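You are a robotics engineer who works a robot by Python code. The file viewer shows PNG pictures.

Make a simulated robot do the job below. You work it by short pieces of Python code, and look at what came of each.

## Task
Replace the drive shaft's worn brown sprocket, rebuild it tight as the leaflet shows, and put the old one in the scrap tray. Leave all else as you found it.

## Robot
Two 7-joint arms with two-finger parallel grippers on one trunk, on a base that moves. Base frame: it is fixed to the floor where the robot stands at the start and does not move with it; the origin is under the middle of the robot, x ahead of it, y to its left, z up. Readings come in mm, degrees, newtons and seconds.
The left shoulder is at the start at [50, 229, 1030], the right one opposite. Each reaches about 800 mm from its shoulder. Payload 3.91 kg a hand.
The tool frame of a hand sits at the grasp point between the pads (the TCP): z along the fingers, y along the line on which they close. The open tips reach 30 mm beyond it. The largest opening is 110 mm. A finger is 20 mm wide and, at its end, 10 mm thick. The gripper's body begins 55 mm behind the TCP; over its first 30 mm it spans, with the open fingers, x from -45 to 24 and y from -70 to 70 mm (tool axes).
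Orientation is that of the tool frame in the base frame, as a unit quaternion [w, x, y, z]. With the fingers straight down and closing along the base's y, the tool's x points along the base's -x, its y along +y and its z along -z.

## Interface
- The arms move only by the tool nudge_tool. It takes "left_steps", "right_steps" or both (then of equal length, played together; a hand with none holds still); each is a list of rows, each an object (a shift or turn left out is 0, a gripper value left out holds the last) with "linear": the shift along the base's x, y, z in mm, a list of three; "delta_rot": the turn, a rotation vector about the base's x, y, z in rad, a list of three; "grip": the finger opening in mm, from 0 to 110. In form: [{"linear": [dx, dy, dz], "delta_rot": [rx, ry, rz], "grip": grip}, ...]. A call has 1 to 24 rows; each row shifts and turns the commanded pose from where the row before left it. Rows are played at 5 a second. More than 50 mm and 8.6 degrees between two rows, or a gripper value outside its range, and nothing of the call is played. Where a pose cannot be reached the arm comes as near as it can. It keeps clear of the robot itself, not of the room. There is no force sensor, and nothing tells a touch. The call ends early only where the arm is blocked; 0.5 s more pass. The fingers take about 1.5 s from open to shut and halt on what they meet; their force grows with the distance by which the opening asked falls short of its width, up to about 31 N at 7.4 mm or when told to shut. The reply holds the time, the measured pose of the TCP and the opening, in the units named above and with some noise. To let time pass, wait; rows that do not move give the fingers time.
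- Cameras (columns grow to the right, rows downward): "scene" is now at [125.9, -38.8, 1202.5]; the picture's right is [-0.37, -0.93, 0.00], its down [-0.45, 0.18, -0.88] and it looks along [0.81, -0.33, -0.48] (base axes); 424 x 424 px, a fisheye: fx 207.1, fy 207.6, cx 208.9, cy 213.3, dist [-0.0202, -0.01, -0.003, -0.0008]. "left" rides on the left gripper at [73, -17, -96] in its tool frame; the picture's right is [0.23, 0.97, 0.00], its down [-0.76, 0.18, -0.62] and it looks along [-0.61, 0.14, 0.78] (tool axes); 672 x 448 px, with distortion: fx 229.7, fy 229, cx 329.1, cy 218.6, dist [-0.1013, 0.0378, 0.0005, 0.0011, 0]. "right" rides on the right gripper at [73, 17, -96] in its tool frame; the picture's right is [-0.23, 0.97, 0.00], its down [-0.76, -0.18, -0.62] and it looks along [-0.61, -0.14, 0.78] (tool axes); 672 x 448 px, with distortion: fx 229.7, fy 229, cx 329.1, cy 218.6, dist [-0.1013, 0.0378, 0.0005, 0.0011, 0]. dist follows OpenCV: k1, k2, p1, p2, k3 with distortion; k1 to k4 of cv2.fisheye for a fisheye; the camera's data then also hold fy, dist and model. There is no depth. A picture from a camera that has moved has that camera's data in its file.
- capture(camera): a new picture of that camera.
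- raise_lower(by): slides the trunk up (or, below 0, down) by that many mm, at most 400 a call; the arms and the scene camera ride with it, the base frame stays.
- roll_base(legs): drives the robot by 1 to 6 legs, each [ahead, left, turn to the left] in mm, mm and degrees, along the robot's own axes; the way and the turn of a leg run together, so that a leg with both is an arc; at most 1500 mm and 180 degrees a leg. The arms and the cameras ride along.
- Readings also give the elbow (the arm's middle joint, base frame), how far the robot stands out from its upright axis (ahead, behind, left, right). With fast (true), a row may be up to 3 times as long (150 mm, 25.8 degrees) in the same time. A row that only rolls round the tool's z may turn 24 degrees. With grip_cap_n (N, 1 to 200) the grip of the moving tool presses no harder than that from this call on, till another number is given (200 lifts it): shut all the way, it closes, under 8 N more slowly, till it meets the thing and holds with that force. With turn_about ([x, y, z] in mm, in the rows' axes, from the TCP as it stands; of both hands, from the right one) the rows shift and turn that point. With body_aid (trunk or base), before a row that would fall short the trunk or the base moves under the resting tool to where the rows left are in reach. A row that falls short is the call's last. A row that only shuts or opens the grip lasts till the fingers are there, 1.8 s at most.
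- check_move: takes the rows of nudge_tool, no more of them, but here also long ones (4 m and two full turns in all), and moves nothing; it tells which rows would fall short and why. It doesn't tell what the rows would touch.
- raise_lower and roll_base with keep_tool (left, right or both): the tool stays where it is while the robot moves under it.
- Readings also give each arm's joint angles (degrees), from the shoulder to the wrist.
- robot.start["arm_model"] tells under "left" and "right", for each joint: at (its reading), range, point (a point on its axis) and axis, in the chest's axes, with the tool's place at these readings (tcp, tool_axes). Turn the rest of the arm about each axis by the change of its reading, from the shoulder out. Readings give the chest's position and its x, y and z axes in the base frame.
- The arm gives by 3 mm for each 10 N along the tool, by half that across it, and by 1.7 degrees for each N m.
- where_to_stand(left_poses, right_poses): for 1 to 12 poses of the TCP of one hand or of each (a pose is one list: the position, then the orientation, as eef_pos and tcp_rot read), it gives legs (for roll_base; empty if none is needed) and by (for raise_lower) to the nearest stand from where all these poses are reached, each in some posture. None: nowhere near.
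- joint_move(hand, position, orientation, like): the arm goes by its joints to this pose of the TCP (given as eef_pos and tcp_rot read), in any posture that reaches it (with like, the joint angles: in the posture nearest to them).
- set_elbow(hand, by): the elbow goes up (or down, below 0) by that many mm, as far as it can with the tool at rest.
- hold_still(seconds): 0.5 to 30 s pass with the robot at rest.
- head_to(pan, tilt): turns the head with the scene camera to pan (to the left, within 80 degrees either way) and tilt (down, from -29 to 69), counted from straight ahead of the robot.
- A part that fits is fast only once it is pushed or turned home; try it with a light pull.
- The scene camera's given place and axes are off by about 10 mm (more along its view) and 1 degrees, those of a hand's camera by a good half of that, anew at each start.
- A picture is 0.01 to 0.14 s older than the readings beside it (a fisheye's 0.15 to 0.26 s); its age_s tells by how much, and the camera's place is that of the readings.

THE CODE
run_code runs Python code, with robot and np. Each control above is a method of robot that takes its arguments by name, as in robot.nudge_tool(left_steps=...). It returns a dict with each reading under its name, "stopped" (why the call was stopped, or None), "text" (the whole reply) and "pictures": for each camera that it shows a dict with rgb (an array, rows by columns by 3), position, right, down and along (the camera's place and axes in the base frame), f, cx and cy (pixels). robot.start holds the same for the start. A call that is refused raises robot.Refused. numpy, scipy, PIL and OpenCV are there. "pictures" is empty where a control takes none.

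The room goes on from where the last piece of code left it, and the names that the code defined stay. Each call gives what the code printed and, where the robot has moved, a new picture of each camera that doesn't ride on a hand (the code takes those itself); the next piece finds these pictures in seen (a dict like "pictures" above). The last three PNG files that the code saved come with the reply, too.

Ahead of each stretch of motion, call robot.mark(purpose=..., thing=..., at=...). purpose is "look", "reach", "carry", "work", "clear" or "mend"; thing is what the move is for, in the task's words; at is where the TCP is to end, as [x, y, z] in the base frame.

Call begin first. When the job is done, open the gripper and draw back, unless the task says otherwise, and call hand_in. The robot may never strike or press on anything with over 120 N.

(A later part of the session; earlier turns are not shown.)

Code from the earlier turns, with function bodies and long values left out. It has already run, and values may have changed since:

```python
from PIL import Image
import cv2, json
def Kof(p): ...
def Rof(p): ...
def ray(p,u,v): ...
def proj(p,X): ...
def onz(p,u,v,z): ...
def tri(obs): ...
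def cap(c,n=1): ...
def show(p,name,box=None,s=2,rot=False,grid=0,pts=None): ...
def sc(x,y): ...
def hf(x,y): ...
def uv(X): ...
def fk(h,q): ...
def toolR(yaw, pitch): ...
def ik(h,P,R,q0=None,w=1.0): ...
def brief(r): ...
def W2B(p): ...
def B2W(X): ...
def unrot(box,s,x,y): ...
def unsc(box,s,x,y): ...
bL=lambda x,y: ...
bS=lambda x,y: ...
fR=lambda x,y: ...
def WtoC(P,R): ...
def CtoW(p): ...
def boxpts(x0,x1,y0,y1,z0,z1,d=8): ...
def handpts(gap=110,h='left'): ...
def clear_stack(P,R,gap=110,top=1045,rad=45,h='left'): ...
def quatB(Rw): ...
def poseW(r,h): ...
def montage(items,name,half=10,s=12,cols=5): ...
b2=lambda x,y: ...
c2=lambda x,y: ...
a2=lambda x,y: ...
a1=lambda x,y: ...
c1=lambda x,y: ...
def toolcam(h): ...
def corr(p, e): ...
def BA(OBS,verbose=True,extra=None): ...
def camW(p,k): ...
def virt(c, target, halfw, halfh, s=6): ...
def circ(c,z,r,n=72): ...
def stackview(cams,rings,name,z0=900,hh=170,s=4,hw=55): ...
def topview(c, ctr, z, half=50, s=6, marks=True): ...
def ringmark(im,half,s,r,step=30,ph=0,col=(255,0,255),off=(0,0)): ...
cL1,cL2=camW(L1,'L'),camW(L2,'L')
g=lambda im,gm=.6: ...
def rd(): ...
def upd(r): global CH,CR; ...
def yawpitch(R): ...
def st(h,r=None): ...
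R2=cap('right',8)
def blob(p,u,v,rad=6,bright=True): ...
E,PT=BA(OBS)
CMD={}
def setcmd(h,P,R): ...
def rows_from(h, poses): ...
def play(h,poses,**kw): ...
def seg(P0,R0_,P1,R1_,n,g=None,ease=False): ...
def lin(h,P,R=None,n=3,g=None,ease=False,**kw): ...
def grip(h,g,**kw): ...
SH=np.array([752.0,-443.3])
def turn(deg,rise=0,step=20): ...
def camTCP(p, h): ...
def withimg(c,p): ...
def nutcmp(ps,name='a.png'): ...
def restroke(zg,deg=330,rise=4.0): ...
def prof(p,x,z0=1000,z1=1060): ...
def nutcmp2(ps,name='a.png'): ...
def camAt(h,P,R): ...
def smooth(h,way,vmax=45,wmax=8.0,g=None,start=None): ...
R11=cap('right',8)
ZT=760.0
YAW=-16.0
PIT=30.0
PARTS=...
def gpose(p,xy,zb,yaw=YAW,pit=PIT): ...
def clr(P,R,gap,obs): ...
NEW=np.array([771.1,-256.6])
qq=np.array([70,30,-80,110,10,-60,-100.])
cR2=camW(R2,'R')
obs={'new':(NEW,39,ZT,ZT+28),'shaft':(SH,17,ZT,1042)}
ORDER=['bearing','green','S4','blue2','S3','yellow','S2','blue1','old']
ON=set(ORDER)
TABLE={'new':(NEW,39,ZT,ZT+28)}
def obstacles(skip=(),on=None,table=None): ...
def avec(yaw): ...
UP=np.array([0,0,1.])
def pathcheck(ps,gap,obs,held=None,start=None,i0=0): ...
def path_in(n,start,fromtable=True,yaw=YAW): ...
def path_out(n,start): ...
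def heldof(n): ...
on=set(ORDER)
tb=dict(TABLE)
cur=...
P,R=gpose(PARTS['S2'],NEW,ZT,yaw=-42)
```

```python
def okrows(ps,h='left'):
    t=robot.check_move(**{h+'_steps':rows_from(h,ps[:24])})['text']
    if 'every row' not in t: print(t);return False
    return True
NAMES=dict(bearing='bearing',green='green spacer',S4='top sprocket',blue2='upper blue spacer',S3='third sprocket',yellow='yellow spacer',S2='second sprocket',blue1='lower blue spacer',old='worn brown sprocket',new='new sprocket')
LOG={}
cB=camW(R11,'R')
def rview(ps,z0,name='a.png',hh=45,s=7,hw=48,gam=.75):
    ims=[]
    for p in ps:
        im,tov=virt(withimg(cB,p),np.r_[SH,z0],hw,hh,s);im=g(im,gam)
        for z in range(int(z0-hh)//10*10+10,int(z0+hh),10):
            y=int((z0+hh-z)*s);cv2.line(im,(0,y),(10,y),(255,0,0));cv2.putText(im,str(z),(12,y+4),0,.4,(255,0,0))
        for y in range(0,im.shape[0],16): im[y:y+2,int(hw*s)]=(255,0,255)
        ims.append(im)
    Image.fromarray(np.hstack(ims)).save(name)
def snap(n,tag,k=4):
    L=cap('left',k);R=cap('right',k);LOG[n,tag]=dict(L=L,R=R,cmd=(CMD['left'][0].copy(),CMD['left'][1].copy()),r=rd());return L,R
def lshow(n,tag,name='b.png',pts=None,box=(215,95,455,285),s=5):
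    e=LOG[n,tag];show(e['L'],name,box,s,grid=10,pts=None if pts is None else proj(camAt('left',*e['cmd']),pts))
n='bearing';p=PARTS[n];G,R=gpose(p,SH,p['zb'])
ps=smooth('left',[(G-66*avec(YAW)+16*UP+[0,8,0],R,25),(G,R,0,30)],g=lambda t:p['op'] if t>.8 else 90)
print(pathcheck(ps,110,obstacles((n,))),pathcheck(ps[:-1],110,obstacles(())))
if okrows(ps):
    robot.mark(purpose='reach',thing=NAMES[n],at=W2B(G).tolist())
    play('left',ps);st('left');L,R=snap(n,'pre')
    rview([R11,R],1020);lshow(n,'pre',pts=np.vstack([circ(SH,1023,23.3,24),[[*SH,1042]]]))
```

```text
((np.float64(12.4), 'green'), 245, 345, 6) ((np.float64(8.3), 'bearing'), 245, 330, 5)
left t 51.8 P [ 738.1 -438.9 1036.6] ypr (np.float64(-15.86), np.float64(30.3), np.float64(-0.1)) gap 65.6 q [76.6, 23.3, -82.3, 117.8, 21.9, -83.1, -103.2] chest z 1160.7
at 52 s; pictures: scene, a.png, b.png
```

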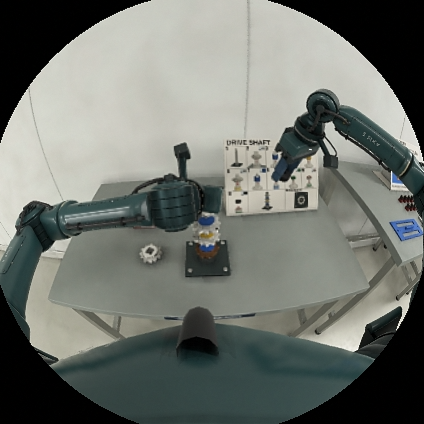

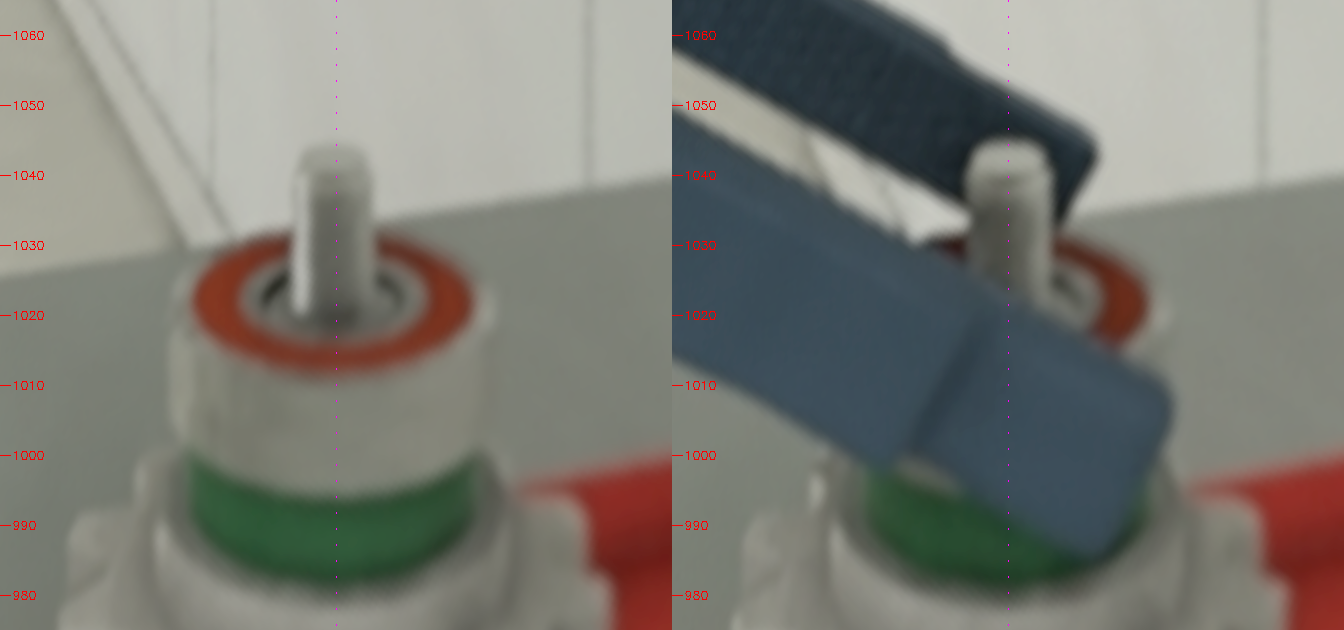

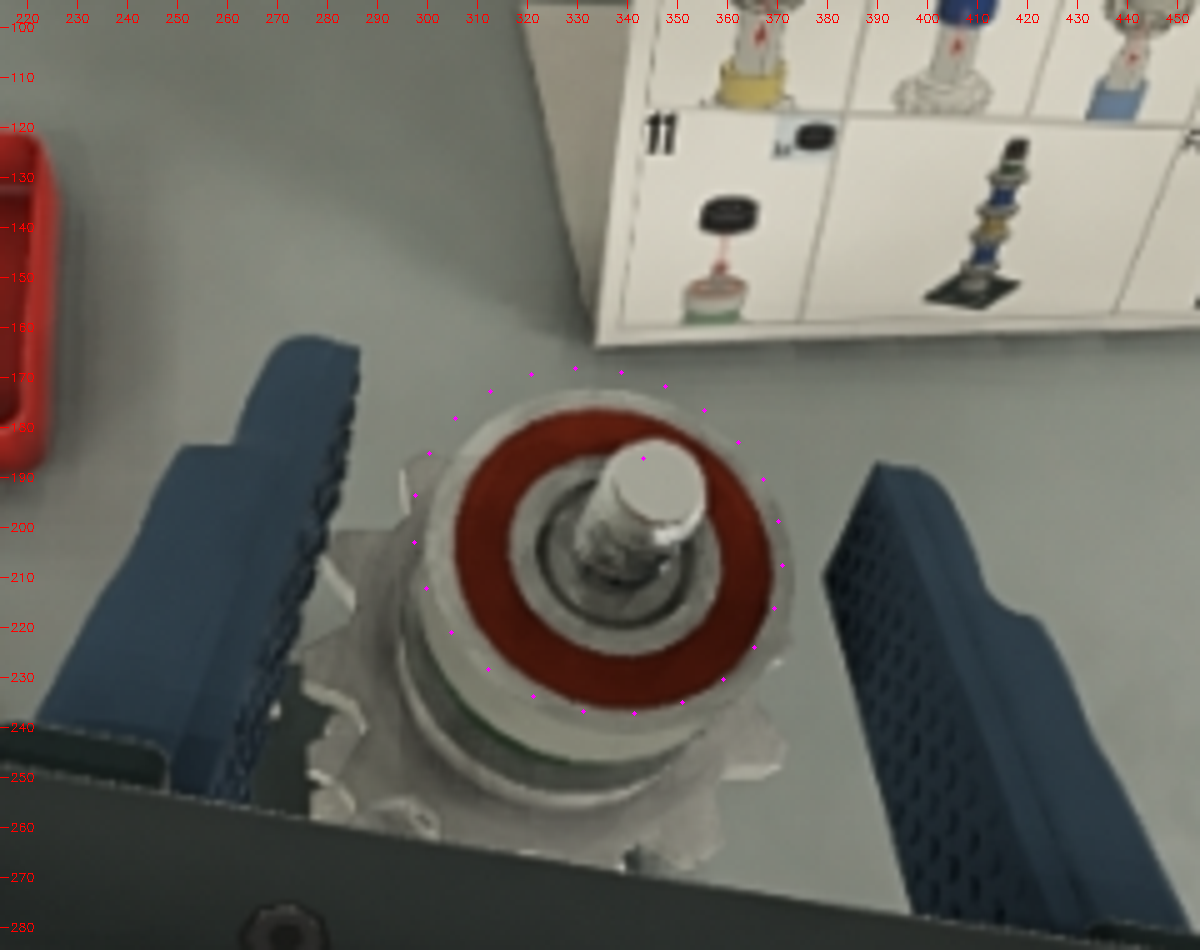

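```python
L=LOG['bearing','pre']['L'];print(G,camTCP(L,'left')[0],yawpitch(camTCP(L,'left')[1]))
show(L,'a.png',None,2,pts=proj(camW(L,'L'),np.array([PT[k] for k in PT])))
c=camW(L,'L');print(proj(c,[[*SH,1042],[*SH,1023],PT['lfBL'],PT['lfBR'],PT['above']]))
print(proj(camAt('left',*CMD['left']),[[*SH,1042],[*SH,1023],PT['lfBL'],PT['lfBR'],PT['above']]))
pp=proj(c,[[*SH,1042],PT['lfBL'],PT['lfBR'],PT['above'],PT['foot']])
montage([(k,L,*x) for k,x in zip(['stud','lfBL','lfBR','above','foot'],pp)],'b.png',half=14,s=9)
```

```text
[ 737.6   -439.171 1034.46 ] [ 740.194 -439.738 1034.81 ] (np.float64(-15.71), np.float64(29.95), np.float64(-0.03))
[[342.91  190.961]
 [334.993 204.931]
 [332.536 164.557]
 [488.737 160.72 ]
 [470.373 142.871]]
[[343.172 186.299]
 [335.248 200.741]
 [332.07  163.032]
 [487.894 158.848]
 [469.524 141.004]]
at 52 s; pictures: a.png, b.png
```

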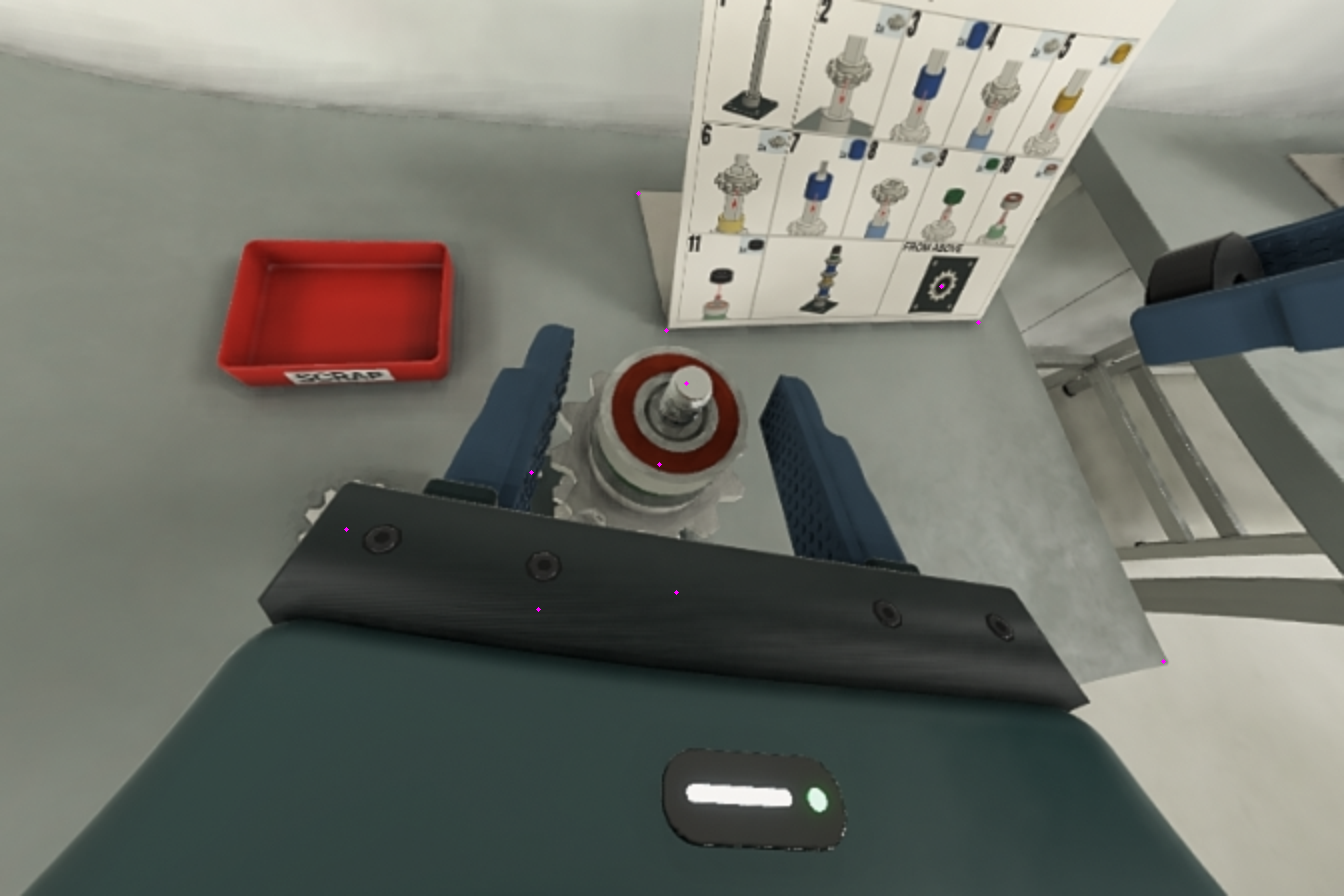

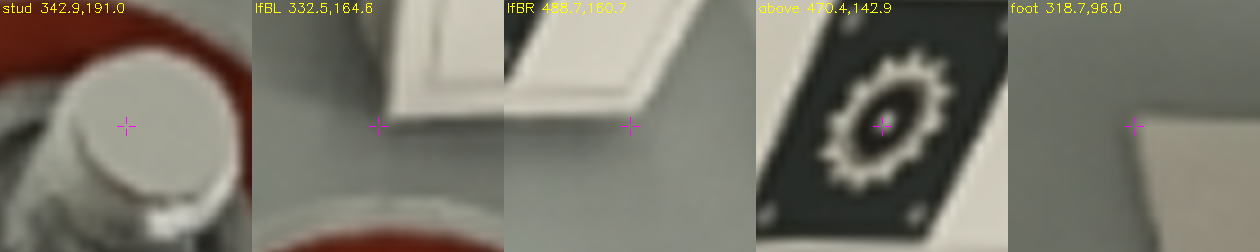

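```python
LAT=np.array([-avec(YAW)[1],avec(YAW)[0],0])
c=camAt('left',*CMD['left']);X=onz(c,346,190.7,1042);print('stud in command frame',X,(X[:2]-SH)@avec(YAW)[:2],(X[:2]-SH)@LAT[:2])
SH0=SH.copy();SHL=SH-1.1*LAT[:2]
G,R=gpose(PARTS['bearing'],SHL,PARTS['bearing']['zb'])
play('left',[(G,R,56),(G,R,0)]);st('left')
L,R=snap('bearing','grip')
rview([LOG['bearing','pre']['R'],R],1020);lshow('bearing','grip',pts=np.vstack([circ(SH,1023,23.3,24),[[*SH,1042]]]))
```

```text
stud in command frame [ 749.294 -444.413 1042.   ] -2.2947727023970796 -1.815935191617335
left t 53.3 P [ 738.2 -439.7 1034.5] ypr (np.float64(-15.86), np.float64(30.3), np.float64(-0.1)) gap 43.2 q [76.6, 23.1, -82.4, 117.9, 21.8, -83.3, -103.1] chest z 1160.7
at 53 s; pictures: scene, a.png, b.png
```

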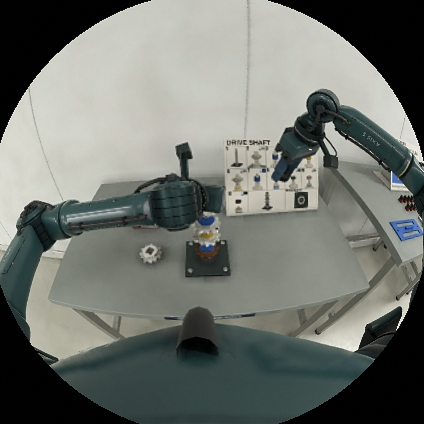

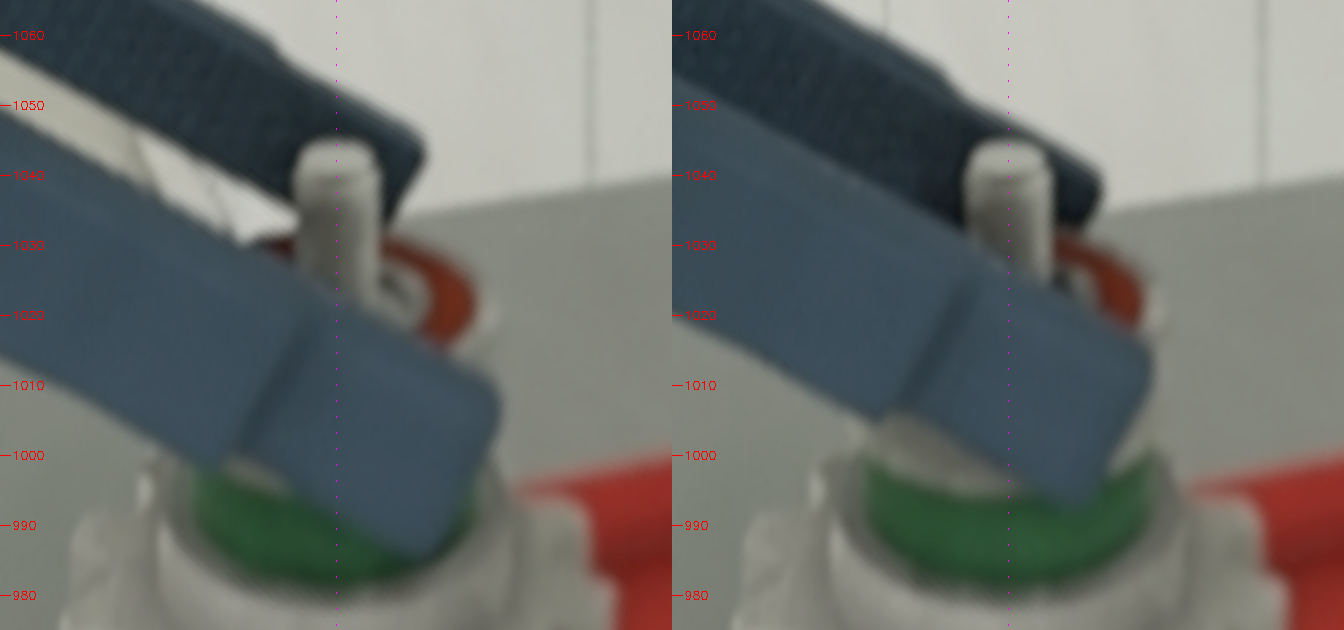

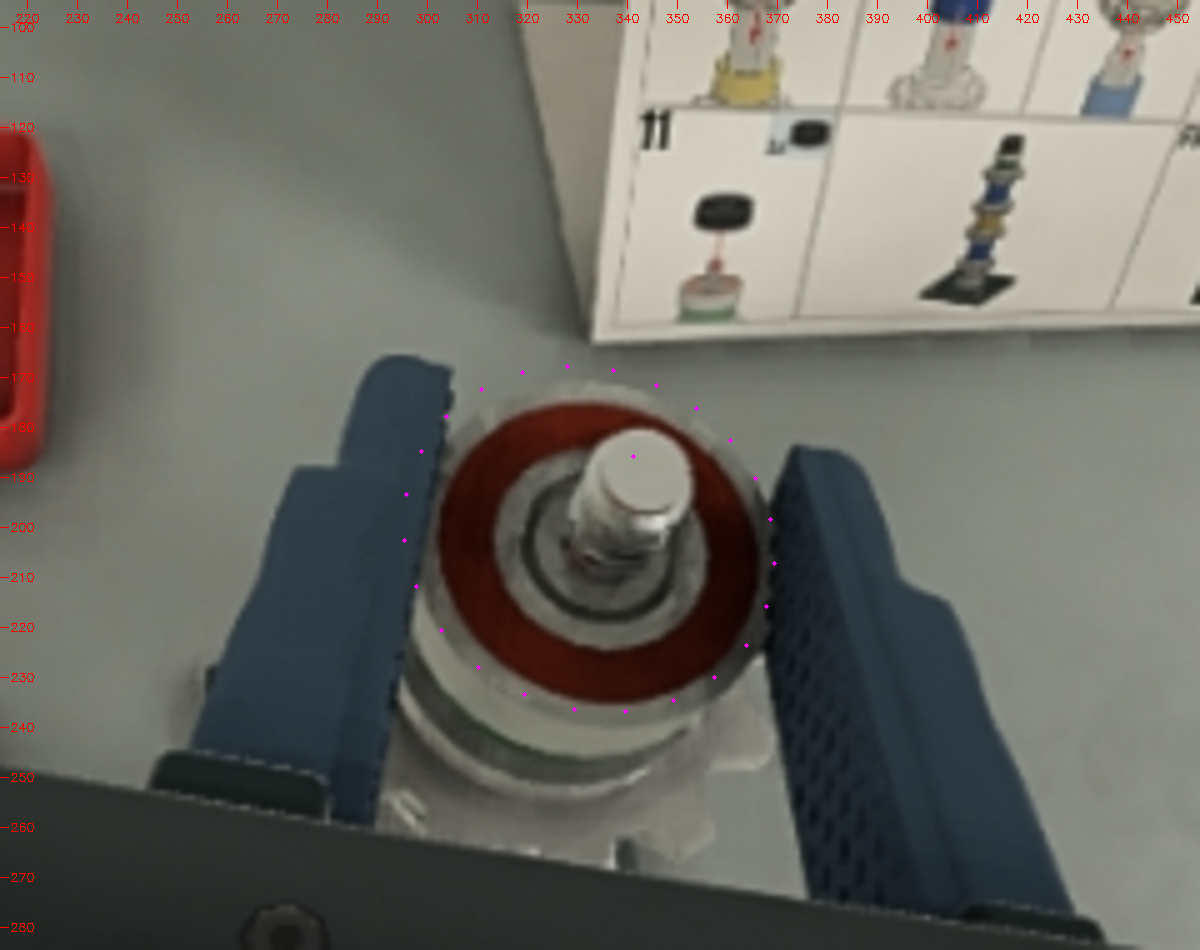

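```python
GR={}
def lift(n,ztop=1054.):
    p=PARTS[n];G,R=CMD['left'];GR[n]=(G.copy(),R.copy());T=G+(ztop-p['zb'])*UP
    ps=smooth('left',[(T,R,0,28)])
    robot.mark(purpose='carry',thing=NAMES[n],at=W2B(gpose(p,p['spot'],ZT,yaw=p['ty'])[0]).tolist())
    play('left',ps);st('left');return snap(n,'top')
L,R=lift('bearing')
rview([R],1040,hw=70);lshow('bearing','top',pts=np.vstack([circ(SH,1023+45.7,23.3,24),[[*SH,1042]]]))
```

```text
left t 54.5 P [ 737.9 -439.4 1080.2] ypr (np.float64(-16.01), np.float64(30.04), np.float64(-0.07)) gap 43.2 q [81.2, 22.5, -78.2, 118.2, 28.4, -86.2, -105.4] chest z 1160.7
at 55 s; pictures: scene, a.png, b.png
```

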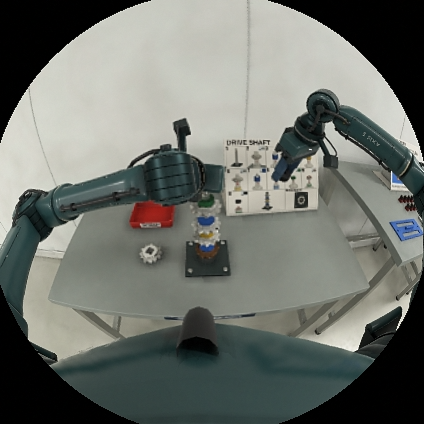

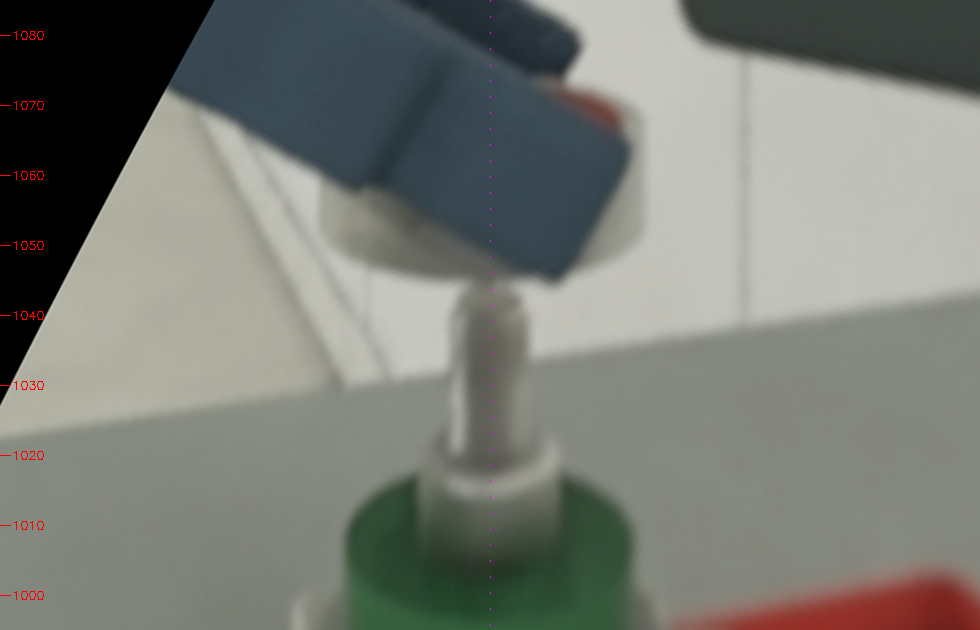

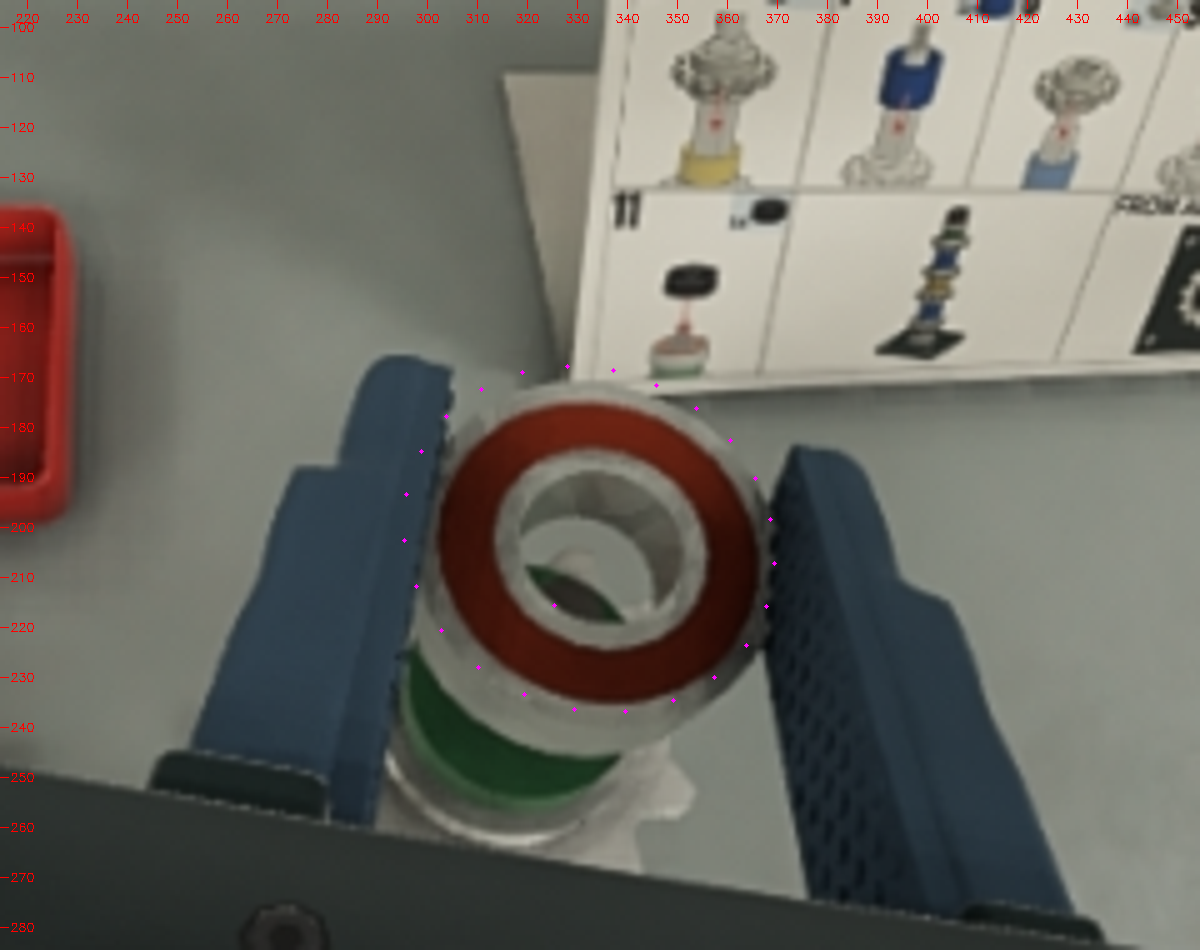

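```python
SP={}
def path_out2(n):
    p=PARTS[n];T,R=CMD['left'];S,Rs=gpose(p,p['spot'],ZT,yaw=p['ty'])
    d=S-T;d[2]=0;d/=np.linalg.norm(d);d=d+np.array([.15,0,0]);Vv=T+100*d+4*UP
    way=[(Vv,R,40)]
    if p['spot'][0]<700: way.append((np.array([735,-190,930.]),toolR((YAW+p['ty'])/2,PIT),70))
    way+=[(S+56*UP,Rs,25),(S,Rs,0,20)]
    return smooth('left',way)
def setdown(n):
    p=PARTS[n];ON.discard(n);ps=path_out2(n)
    c=pathcheck(ps,2*p['r'],obstacles(),heldof(n));print(c)
    assert c[0][0]>6 and okrows(ps)
    play('left',ps);st('left');SP[n]=(CMD['left'][0].copy(),CMD['left'][1].copy());snap(n,'down')
def release(n):
    p=PARTS[n];robot.mark(purpose='clear',thing=NAMES[n],at=W2B(CMD['left'][0]).tolist())
    grip('left',p['op']);snap(n,'free');TABLE[n]=(p['spot'],p['r'],ZT,ZT+p['h'])
def lcmp(keys,name='b.png',box=(270,150,400,270),s=3.6):
    Image.fromarray(np.hstack([cv2.resize(LOG[k]['L']['rgb'][box[1]:box[3],box[0]:box[2]],None,fx=s,fy=s,interpolation=cv2.INTER_CUBIC) for k in keys])).save(name)
setdown('bearing')
lcmp([('bearing','top'),('bearing','down')],s=5)
show(LOG['bearing','down']['L'],'a.png',None,2)
```

```text
((np.float64(12.8), 'part-stud'), 343, 518, 15)
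left t 58.0 P [879.7 -72.3 787. ] ypr (np.float64(4.97), np.float64(30.11), np.float64(0.09)) gap 43.2 q [47.6, 46.8, -74.3, 71.2, -3.2, -27.6, -95.1] chest z 1160.7
at 58 s; pictures: scene, b.png, a.png
```

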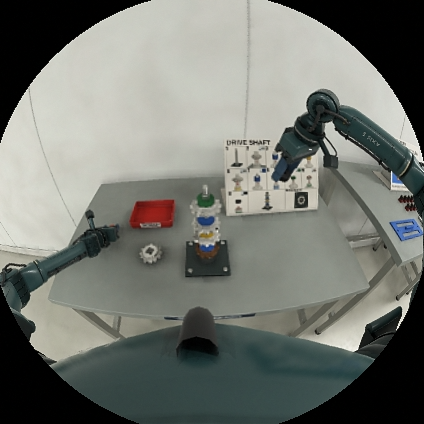

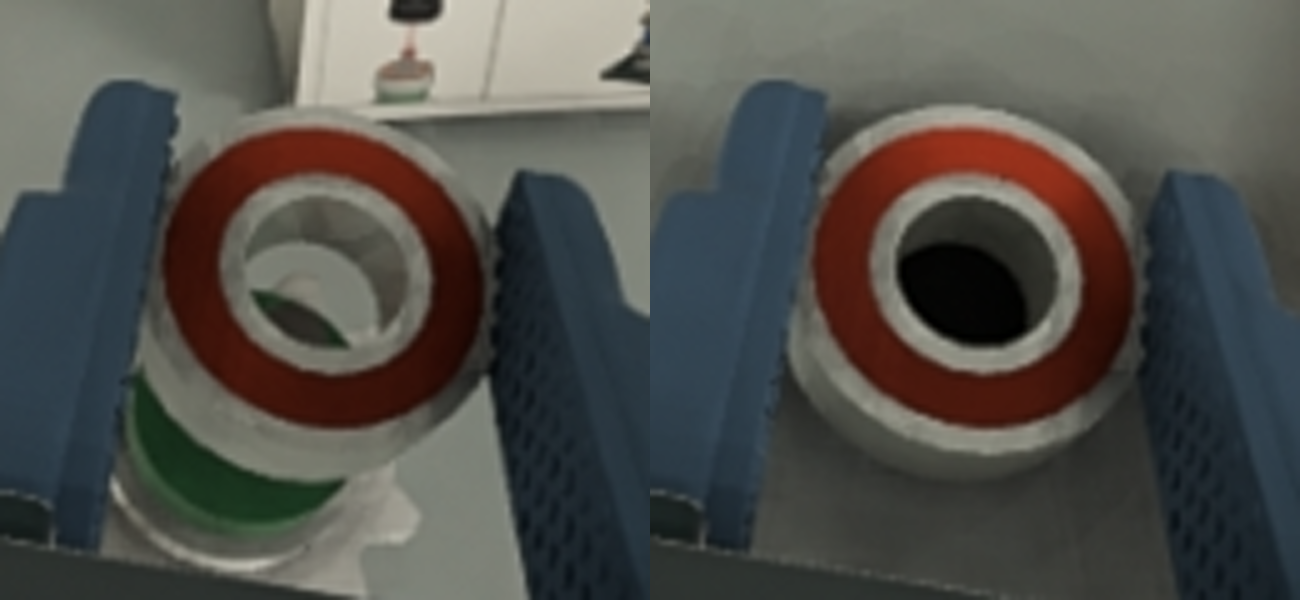

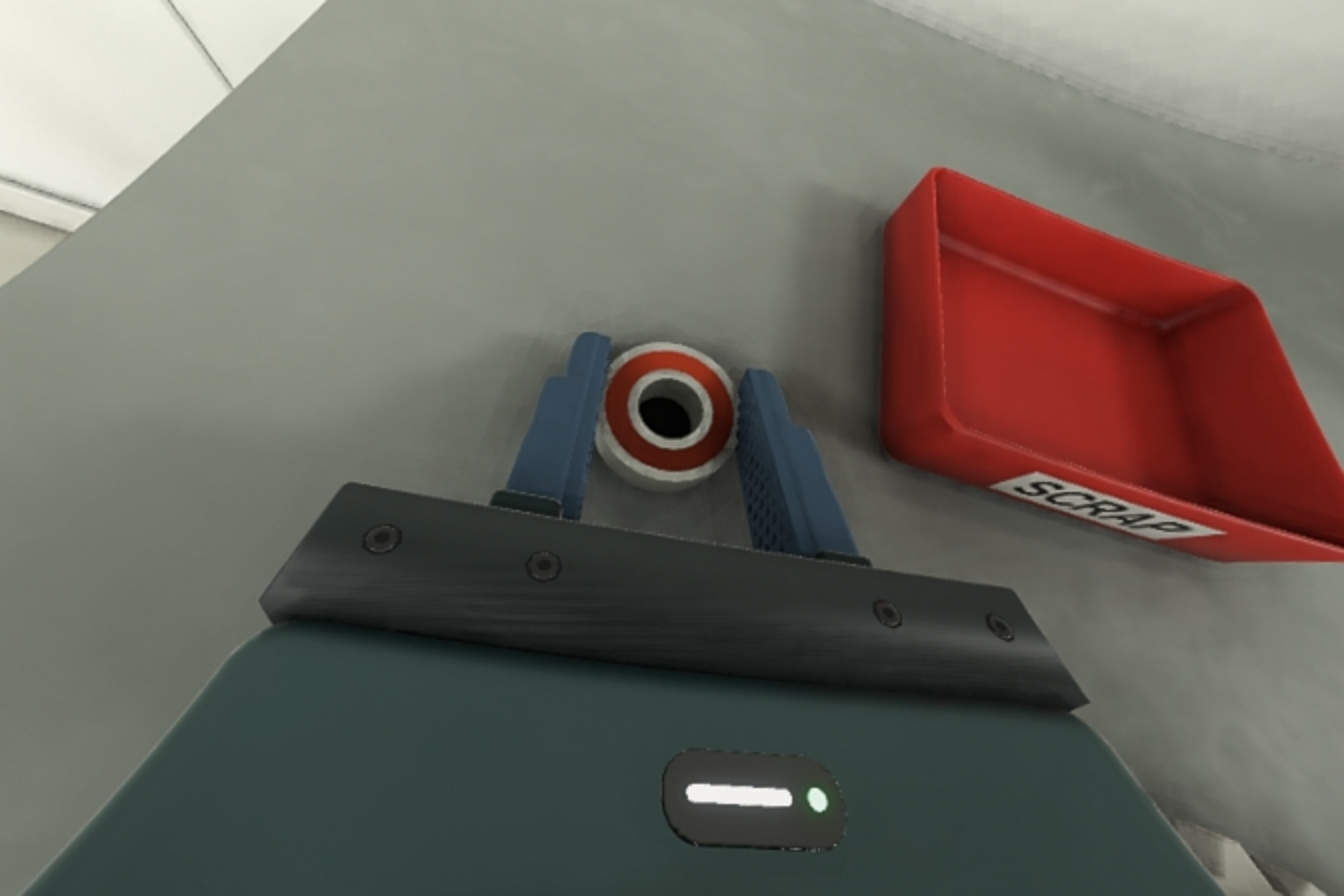

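```python
release('bearing')
def redring(p):
    a=p['rgb'].astype(float);m=((a[...,0]>1.9*a[...,1])&(a[...,0]>45)).astype(np.uint8);m[:160]=0;m[250:]=0;m[:,:290]=0;m[:,385:]=0
    cs,_=cv2.findContours(m,cv2.RETR_EXTERNAL,cv2.CHAIN_APPROX_NONE);c=max(cs,key=len);return cv2.fitEllipse(c)
for t in ['grip','top','down','free']: print(t,redring(LOG['bearing',t]['L']))
lcmp([('bearing','down'),('bearing','free')],s=5)
c=camAt('left',*CMD['left'])
cg=camAt('left',*LOG['bearing','pre']['cmd'])
print('tray BL',tri([(c,*hf(938,166)),(cL2,*hf(257,346)),(cR2,*hf(577,522)),(cg,*hf(246,239))]))
print('tray FL',tri([(c,*hf(946,420)),(cL1,*fR(552,497)),(cR2,*hf(661,490)),(cg,*hf(219,360))]))
print('tray BR',tri([(c,*hf(1252,285)),(cL2,*hf(446,307)),(cg,*hf(450,243))]))
```

```text
grip ((333.988037109375, 190.91078186035156), (27.393171310424805, 49.6583137512207), 95.39970397949219)
top ((333.4071350097656, 204.63307189941406), (53.30380630493164, 56.517539978027344), 126.16067504882812)
down ((333.74871826171875, 204.69358825683594), (56.93252944946289, 62.38520431518555), 117.89064025878906)
free ((334.20867919921875, 206.1050567626953), (56.23374938964844, 63.10999298095703), 119.46373748779297)
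tray BL (array([1030.592, -156.314,  792.543]), [array([-0.8,  0.8]), array([ 1.4, -0.1]), array([-0.4,  0.7]), array([-0.8,  0.6])])
tray FL (array([ 908.61 , -154.579,  791.108]), [array([ 0.3, -0.6]), array([-0.5, -0. ]), array([-0.9,  0.7]), array([-0.6,  2.2])])
tray BR (array([1032.697, -325.404,  789.558]), [array([-1.9,  1.8]), array([0.6, 0. ]), array([-0.9, -1. ])])
at 59 s; pictures: scene, b.png
```

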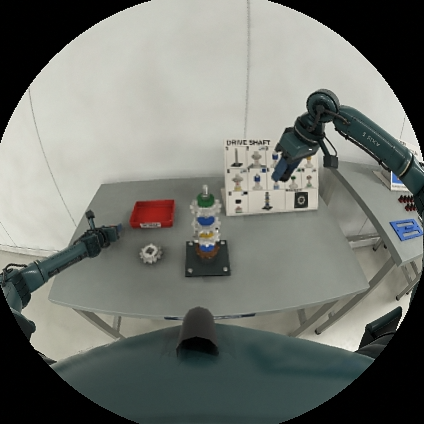

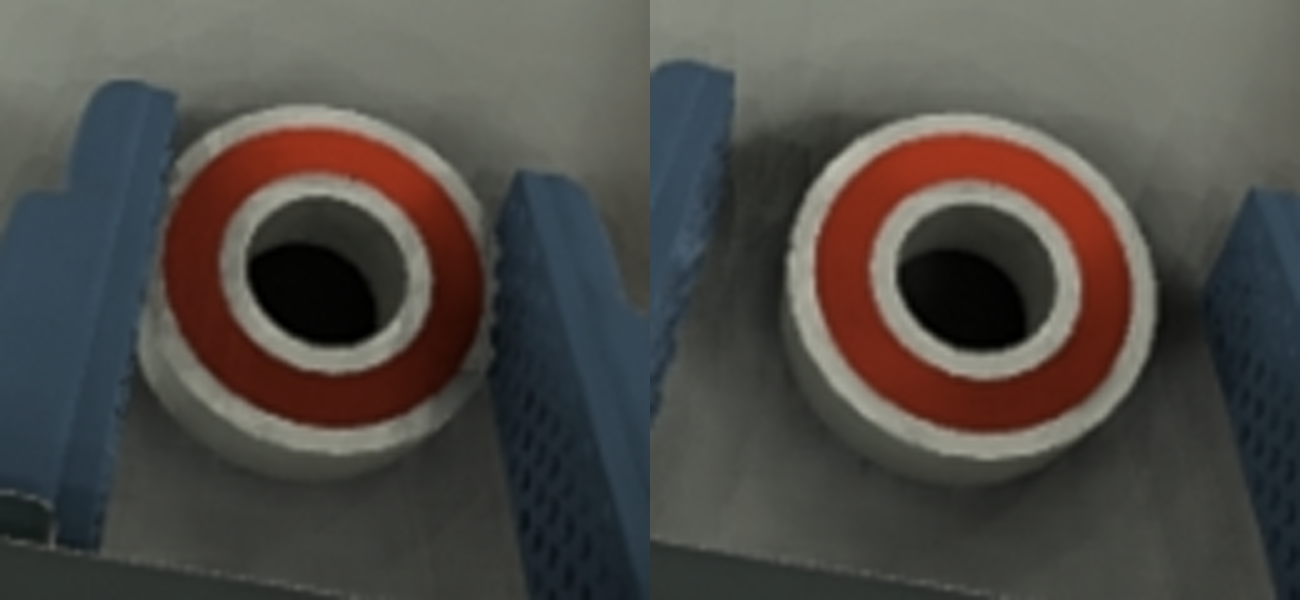

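```python
ZT=758.5
SP['bearing']=(SP['bearing'][0]-1.7*UP,SP['bearing'][1])
def path_in(n,start,yaw=YAW):
    p=PARTS[n];G,R=gpose(p,SHL,p['zb'],yaw=yaw);Q=G-78*avec(yaw)+22*UP
    way=[(start[0]+48*UP,start[1],30)]
    M=Q+np.array([15,110,0.]);M[2]=min(Q[2],.35*(start[0][2]+48)+.65*Q[2])
    if start[0][0]<700: M[2]=min(M[2],890)
    way.append((M,toolR(yaw+3,PIT),60))
    way+=[(Q,R,28),(G,R,0,30)]
    return way
def reach(n,prevgap):
    p=PARTS[n];way=path_in(n,CMD['left'])
    ps=smooth('left',way,g=lambda t:p['op'] if t>1.3 else None)
    c=pathcheck(ps,prevgap,obstacles((n,)));c2=pathcheck(ps,prevgap,{k:v for k,v in obstacles().items() if k==n});print(c,c2)
    assert c[0][0]>2 and c2[0][0]>4 and okrows(ps)
    robot.mark(purpose='reach',thing=NAMES[n],at=W2B(ps[-1][0]).tolist())
    play('left',ps);st('left');L,R=snap(n,'pre')
    rview([R],p['zb']+10,hw=70);lshow(n,'pre',pts=np.vstack([circ(SHL,p['zb']+p['h'],min(p['r'],25),24),[[*SHL,1042]]]))
reach('green',66)
```

```text
((np.float64(2.7), 'S4'), 252, 506, 15) ((np.float64(9.4), 'green'), 252, 506, 15)
left t 62.1 P [ 737.5 -439.4 1020.1] ypr (np.float64(-15.9), np.float64(30.05), np.float64(-0.27)) gap 62.0 q [67.1, 22.1, -76.0, 117.5, 15.9, -84.4, -109.9] chest z 1160.4
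at 62 s; pictures: scene, a.png, b.png
```

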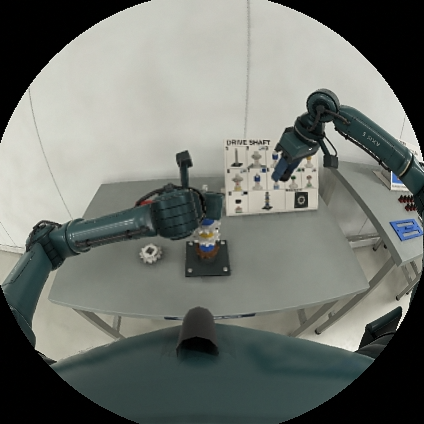

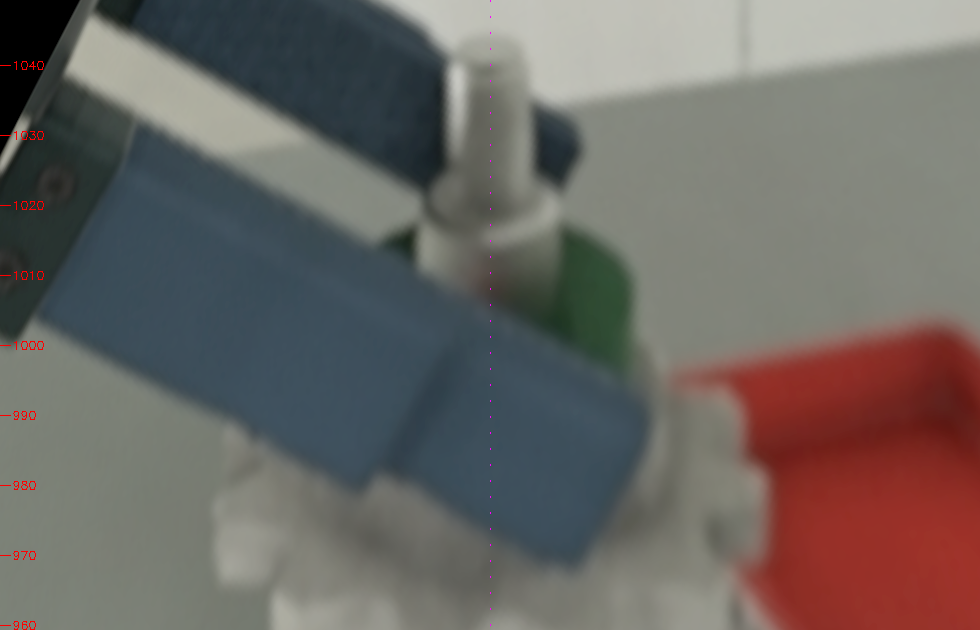

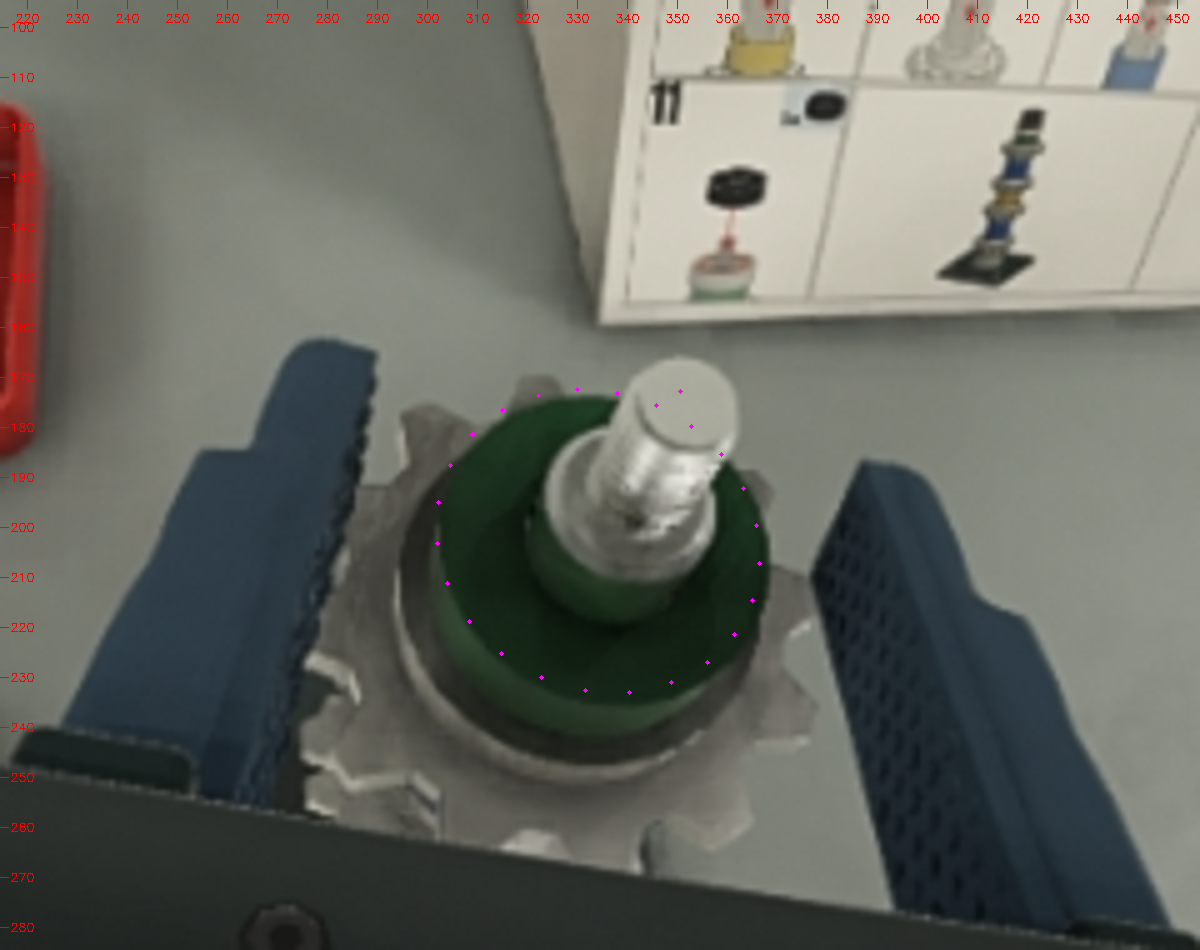

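```python
def take(n,lo,hi):
    robot.mark(purpose='reach',thing=NAMES[n],at=W2B(CMD['left'][0]).tolist())
    grip('left',0);st('left');snap(n,'grip');gp=rd()['left_finger_gap']
    if not lo<gp<hi:
        print('unexpected gap',gp);lshow(n,'grip');rview([LOG[n,'grip']['R']],PARTS[n]['zb']+10,hw=70);return
    L,R=lift(n);rview([R],1030,hw=70,hh=60);lcmp([(n,'pre'),(n,'grip'),(n,'top')],box=(255,135,415,280),s=3)
take('green',35,43)
```

```text
left t 62.9 P [ 737.2 -439.3 1019.7] ypr (np.float64(-16.27), np.float64(29.79), np.float64(-0.1)) gap 39.3 q [67.0, 22.3, -76.0, 117.7, 15.8, -84.1, -109.8] chest z 1160.4  
left t 63.9 P [ 739.2 -440.7 1077.8] ypr (np.float64(-16.21), np.float64(29.89), np.float64(-0.19)) gap 39.2 q [73.2, 20.3, -70.9, 117.7, 23.9, -88.9, -112.6] chest z 1160.4
at 64 s; pictures: scene, a.png, b.png
```

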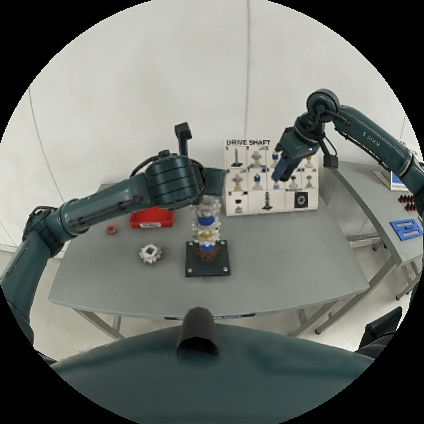

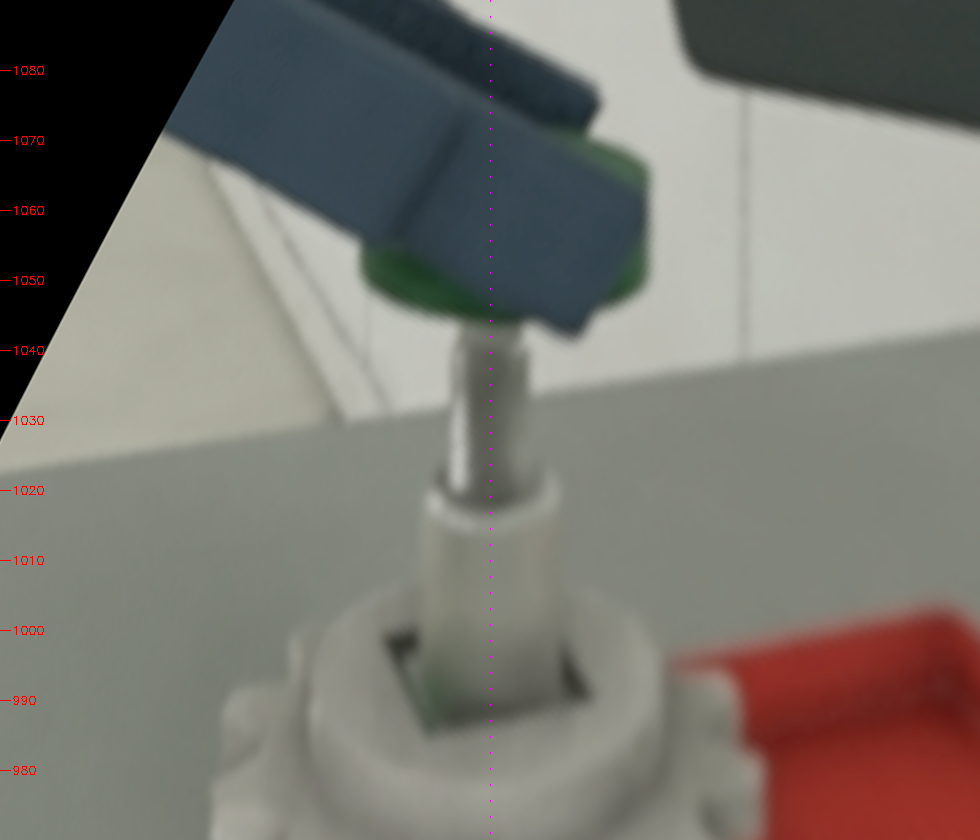

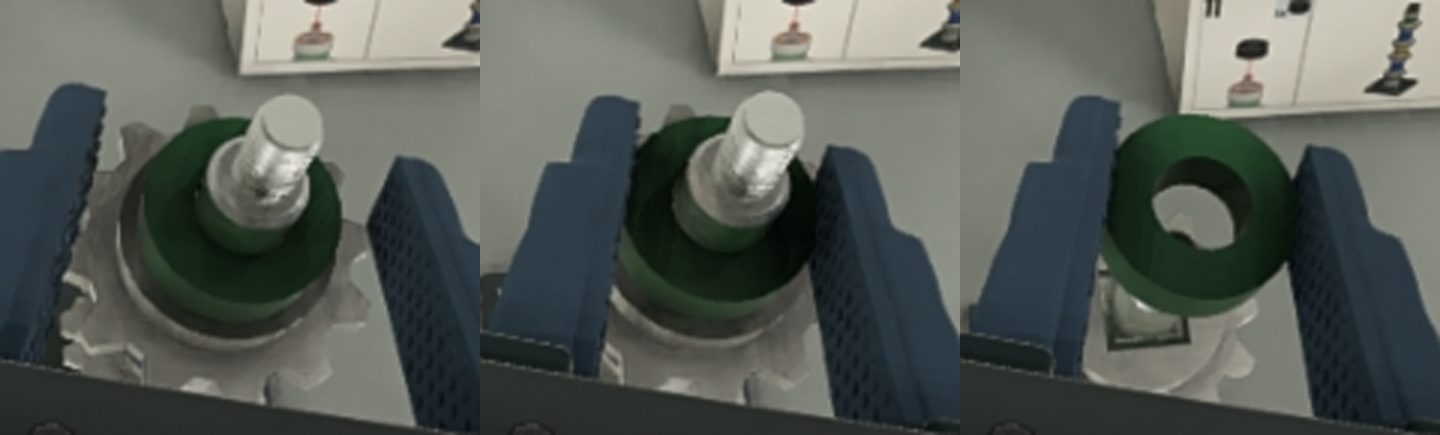

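```python
setdown('green');release('green')
lcmp([('green','top'),('green','down'),('green','free')],name='c.png')
reach('S4',62)
```

```text
((np.float64(12.8), 'part-stud'), 338, 542, 17)
left t 67.7 P [868.7  40.4 784.6] ypr (np.float64(11.99), np.float64(29.88), np.float64(0.03)) gap 39.2 q [40.4, 50.8, -61.1, 62.7, 1.8, -19.4, -103.8] chest z 1160.4  
((np.float64(11.1), 'green'), 262, 531, 17) ((np.float64(7.9), 'S4'), 262, 531, 17)
left t 72.4 P [ 739.8 -442.   991.4] ypr (np.float64(-15.8), np.float64(29.8), np.float64(-0.22)) gap 96.1 q [55.0, 19.3, -69.1, 115.9, 7.2, -83.6, -117.5] chest z 1159.8
at 72 s; pictures: scene, c.png, a.png, b.png
```

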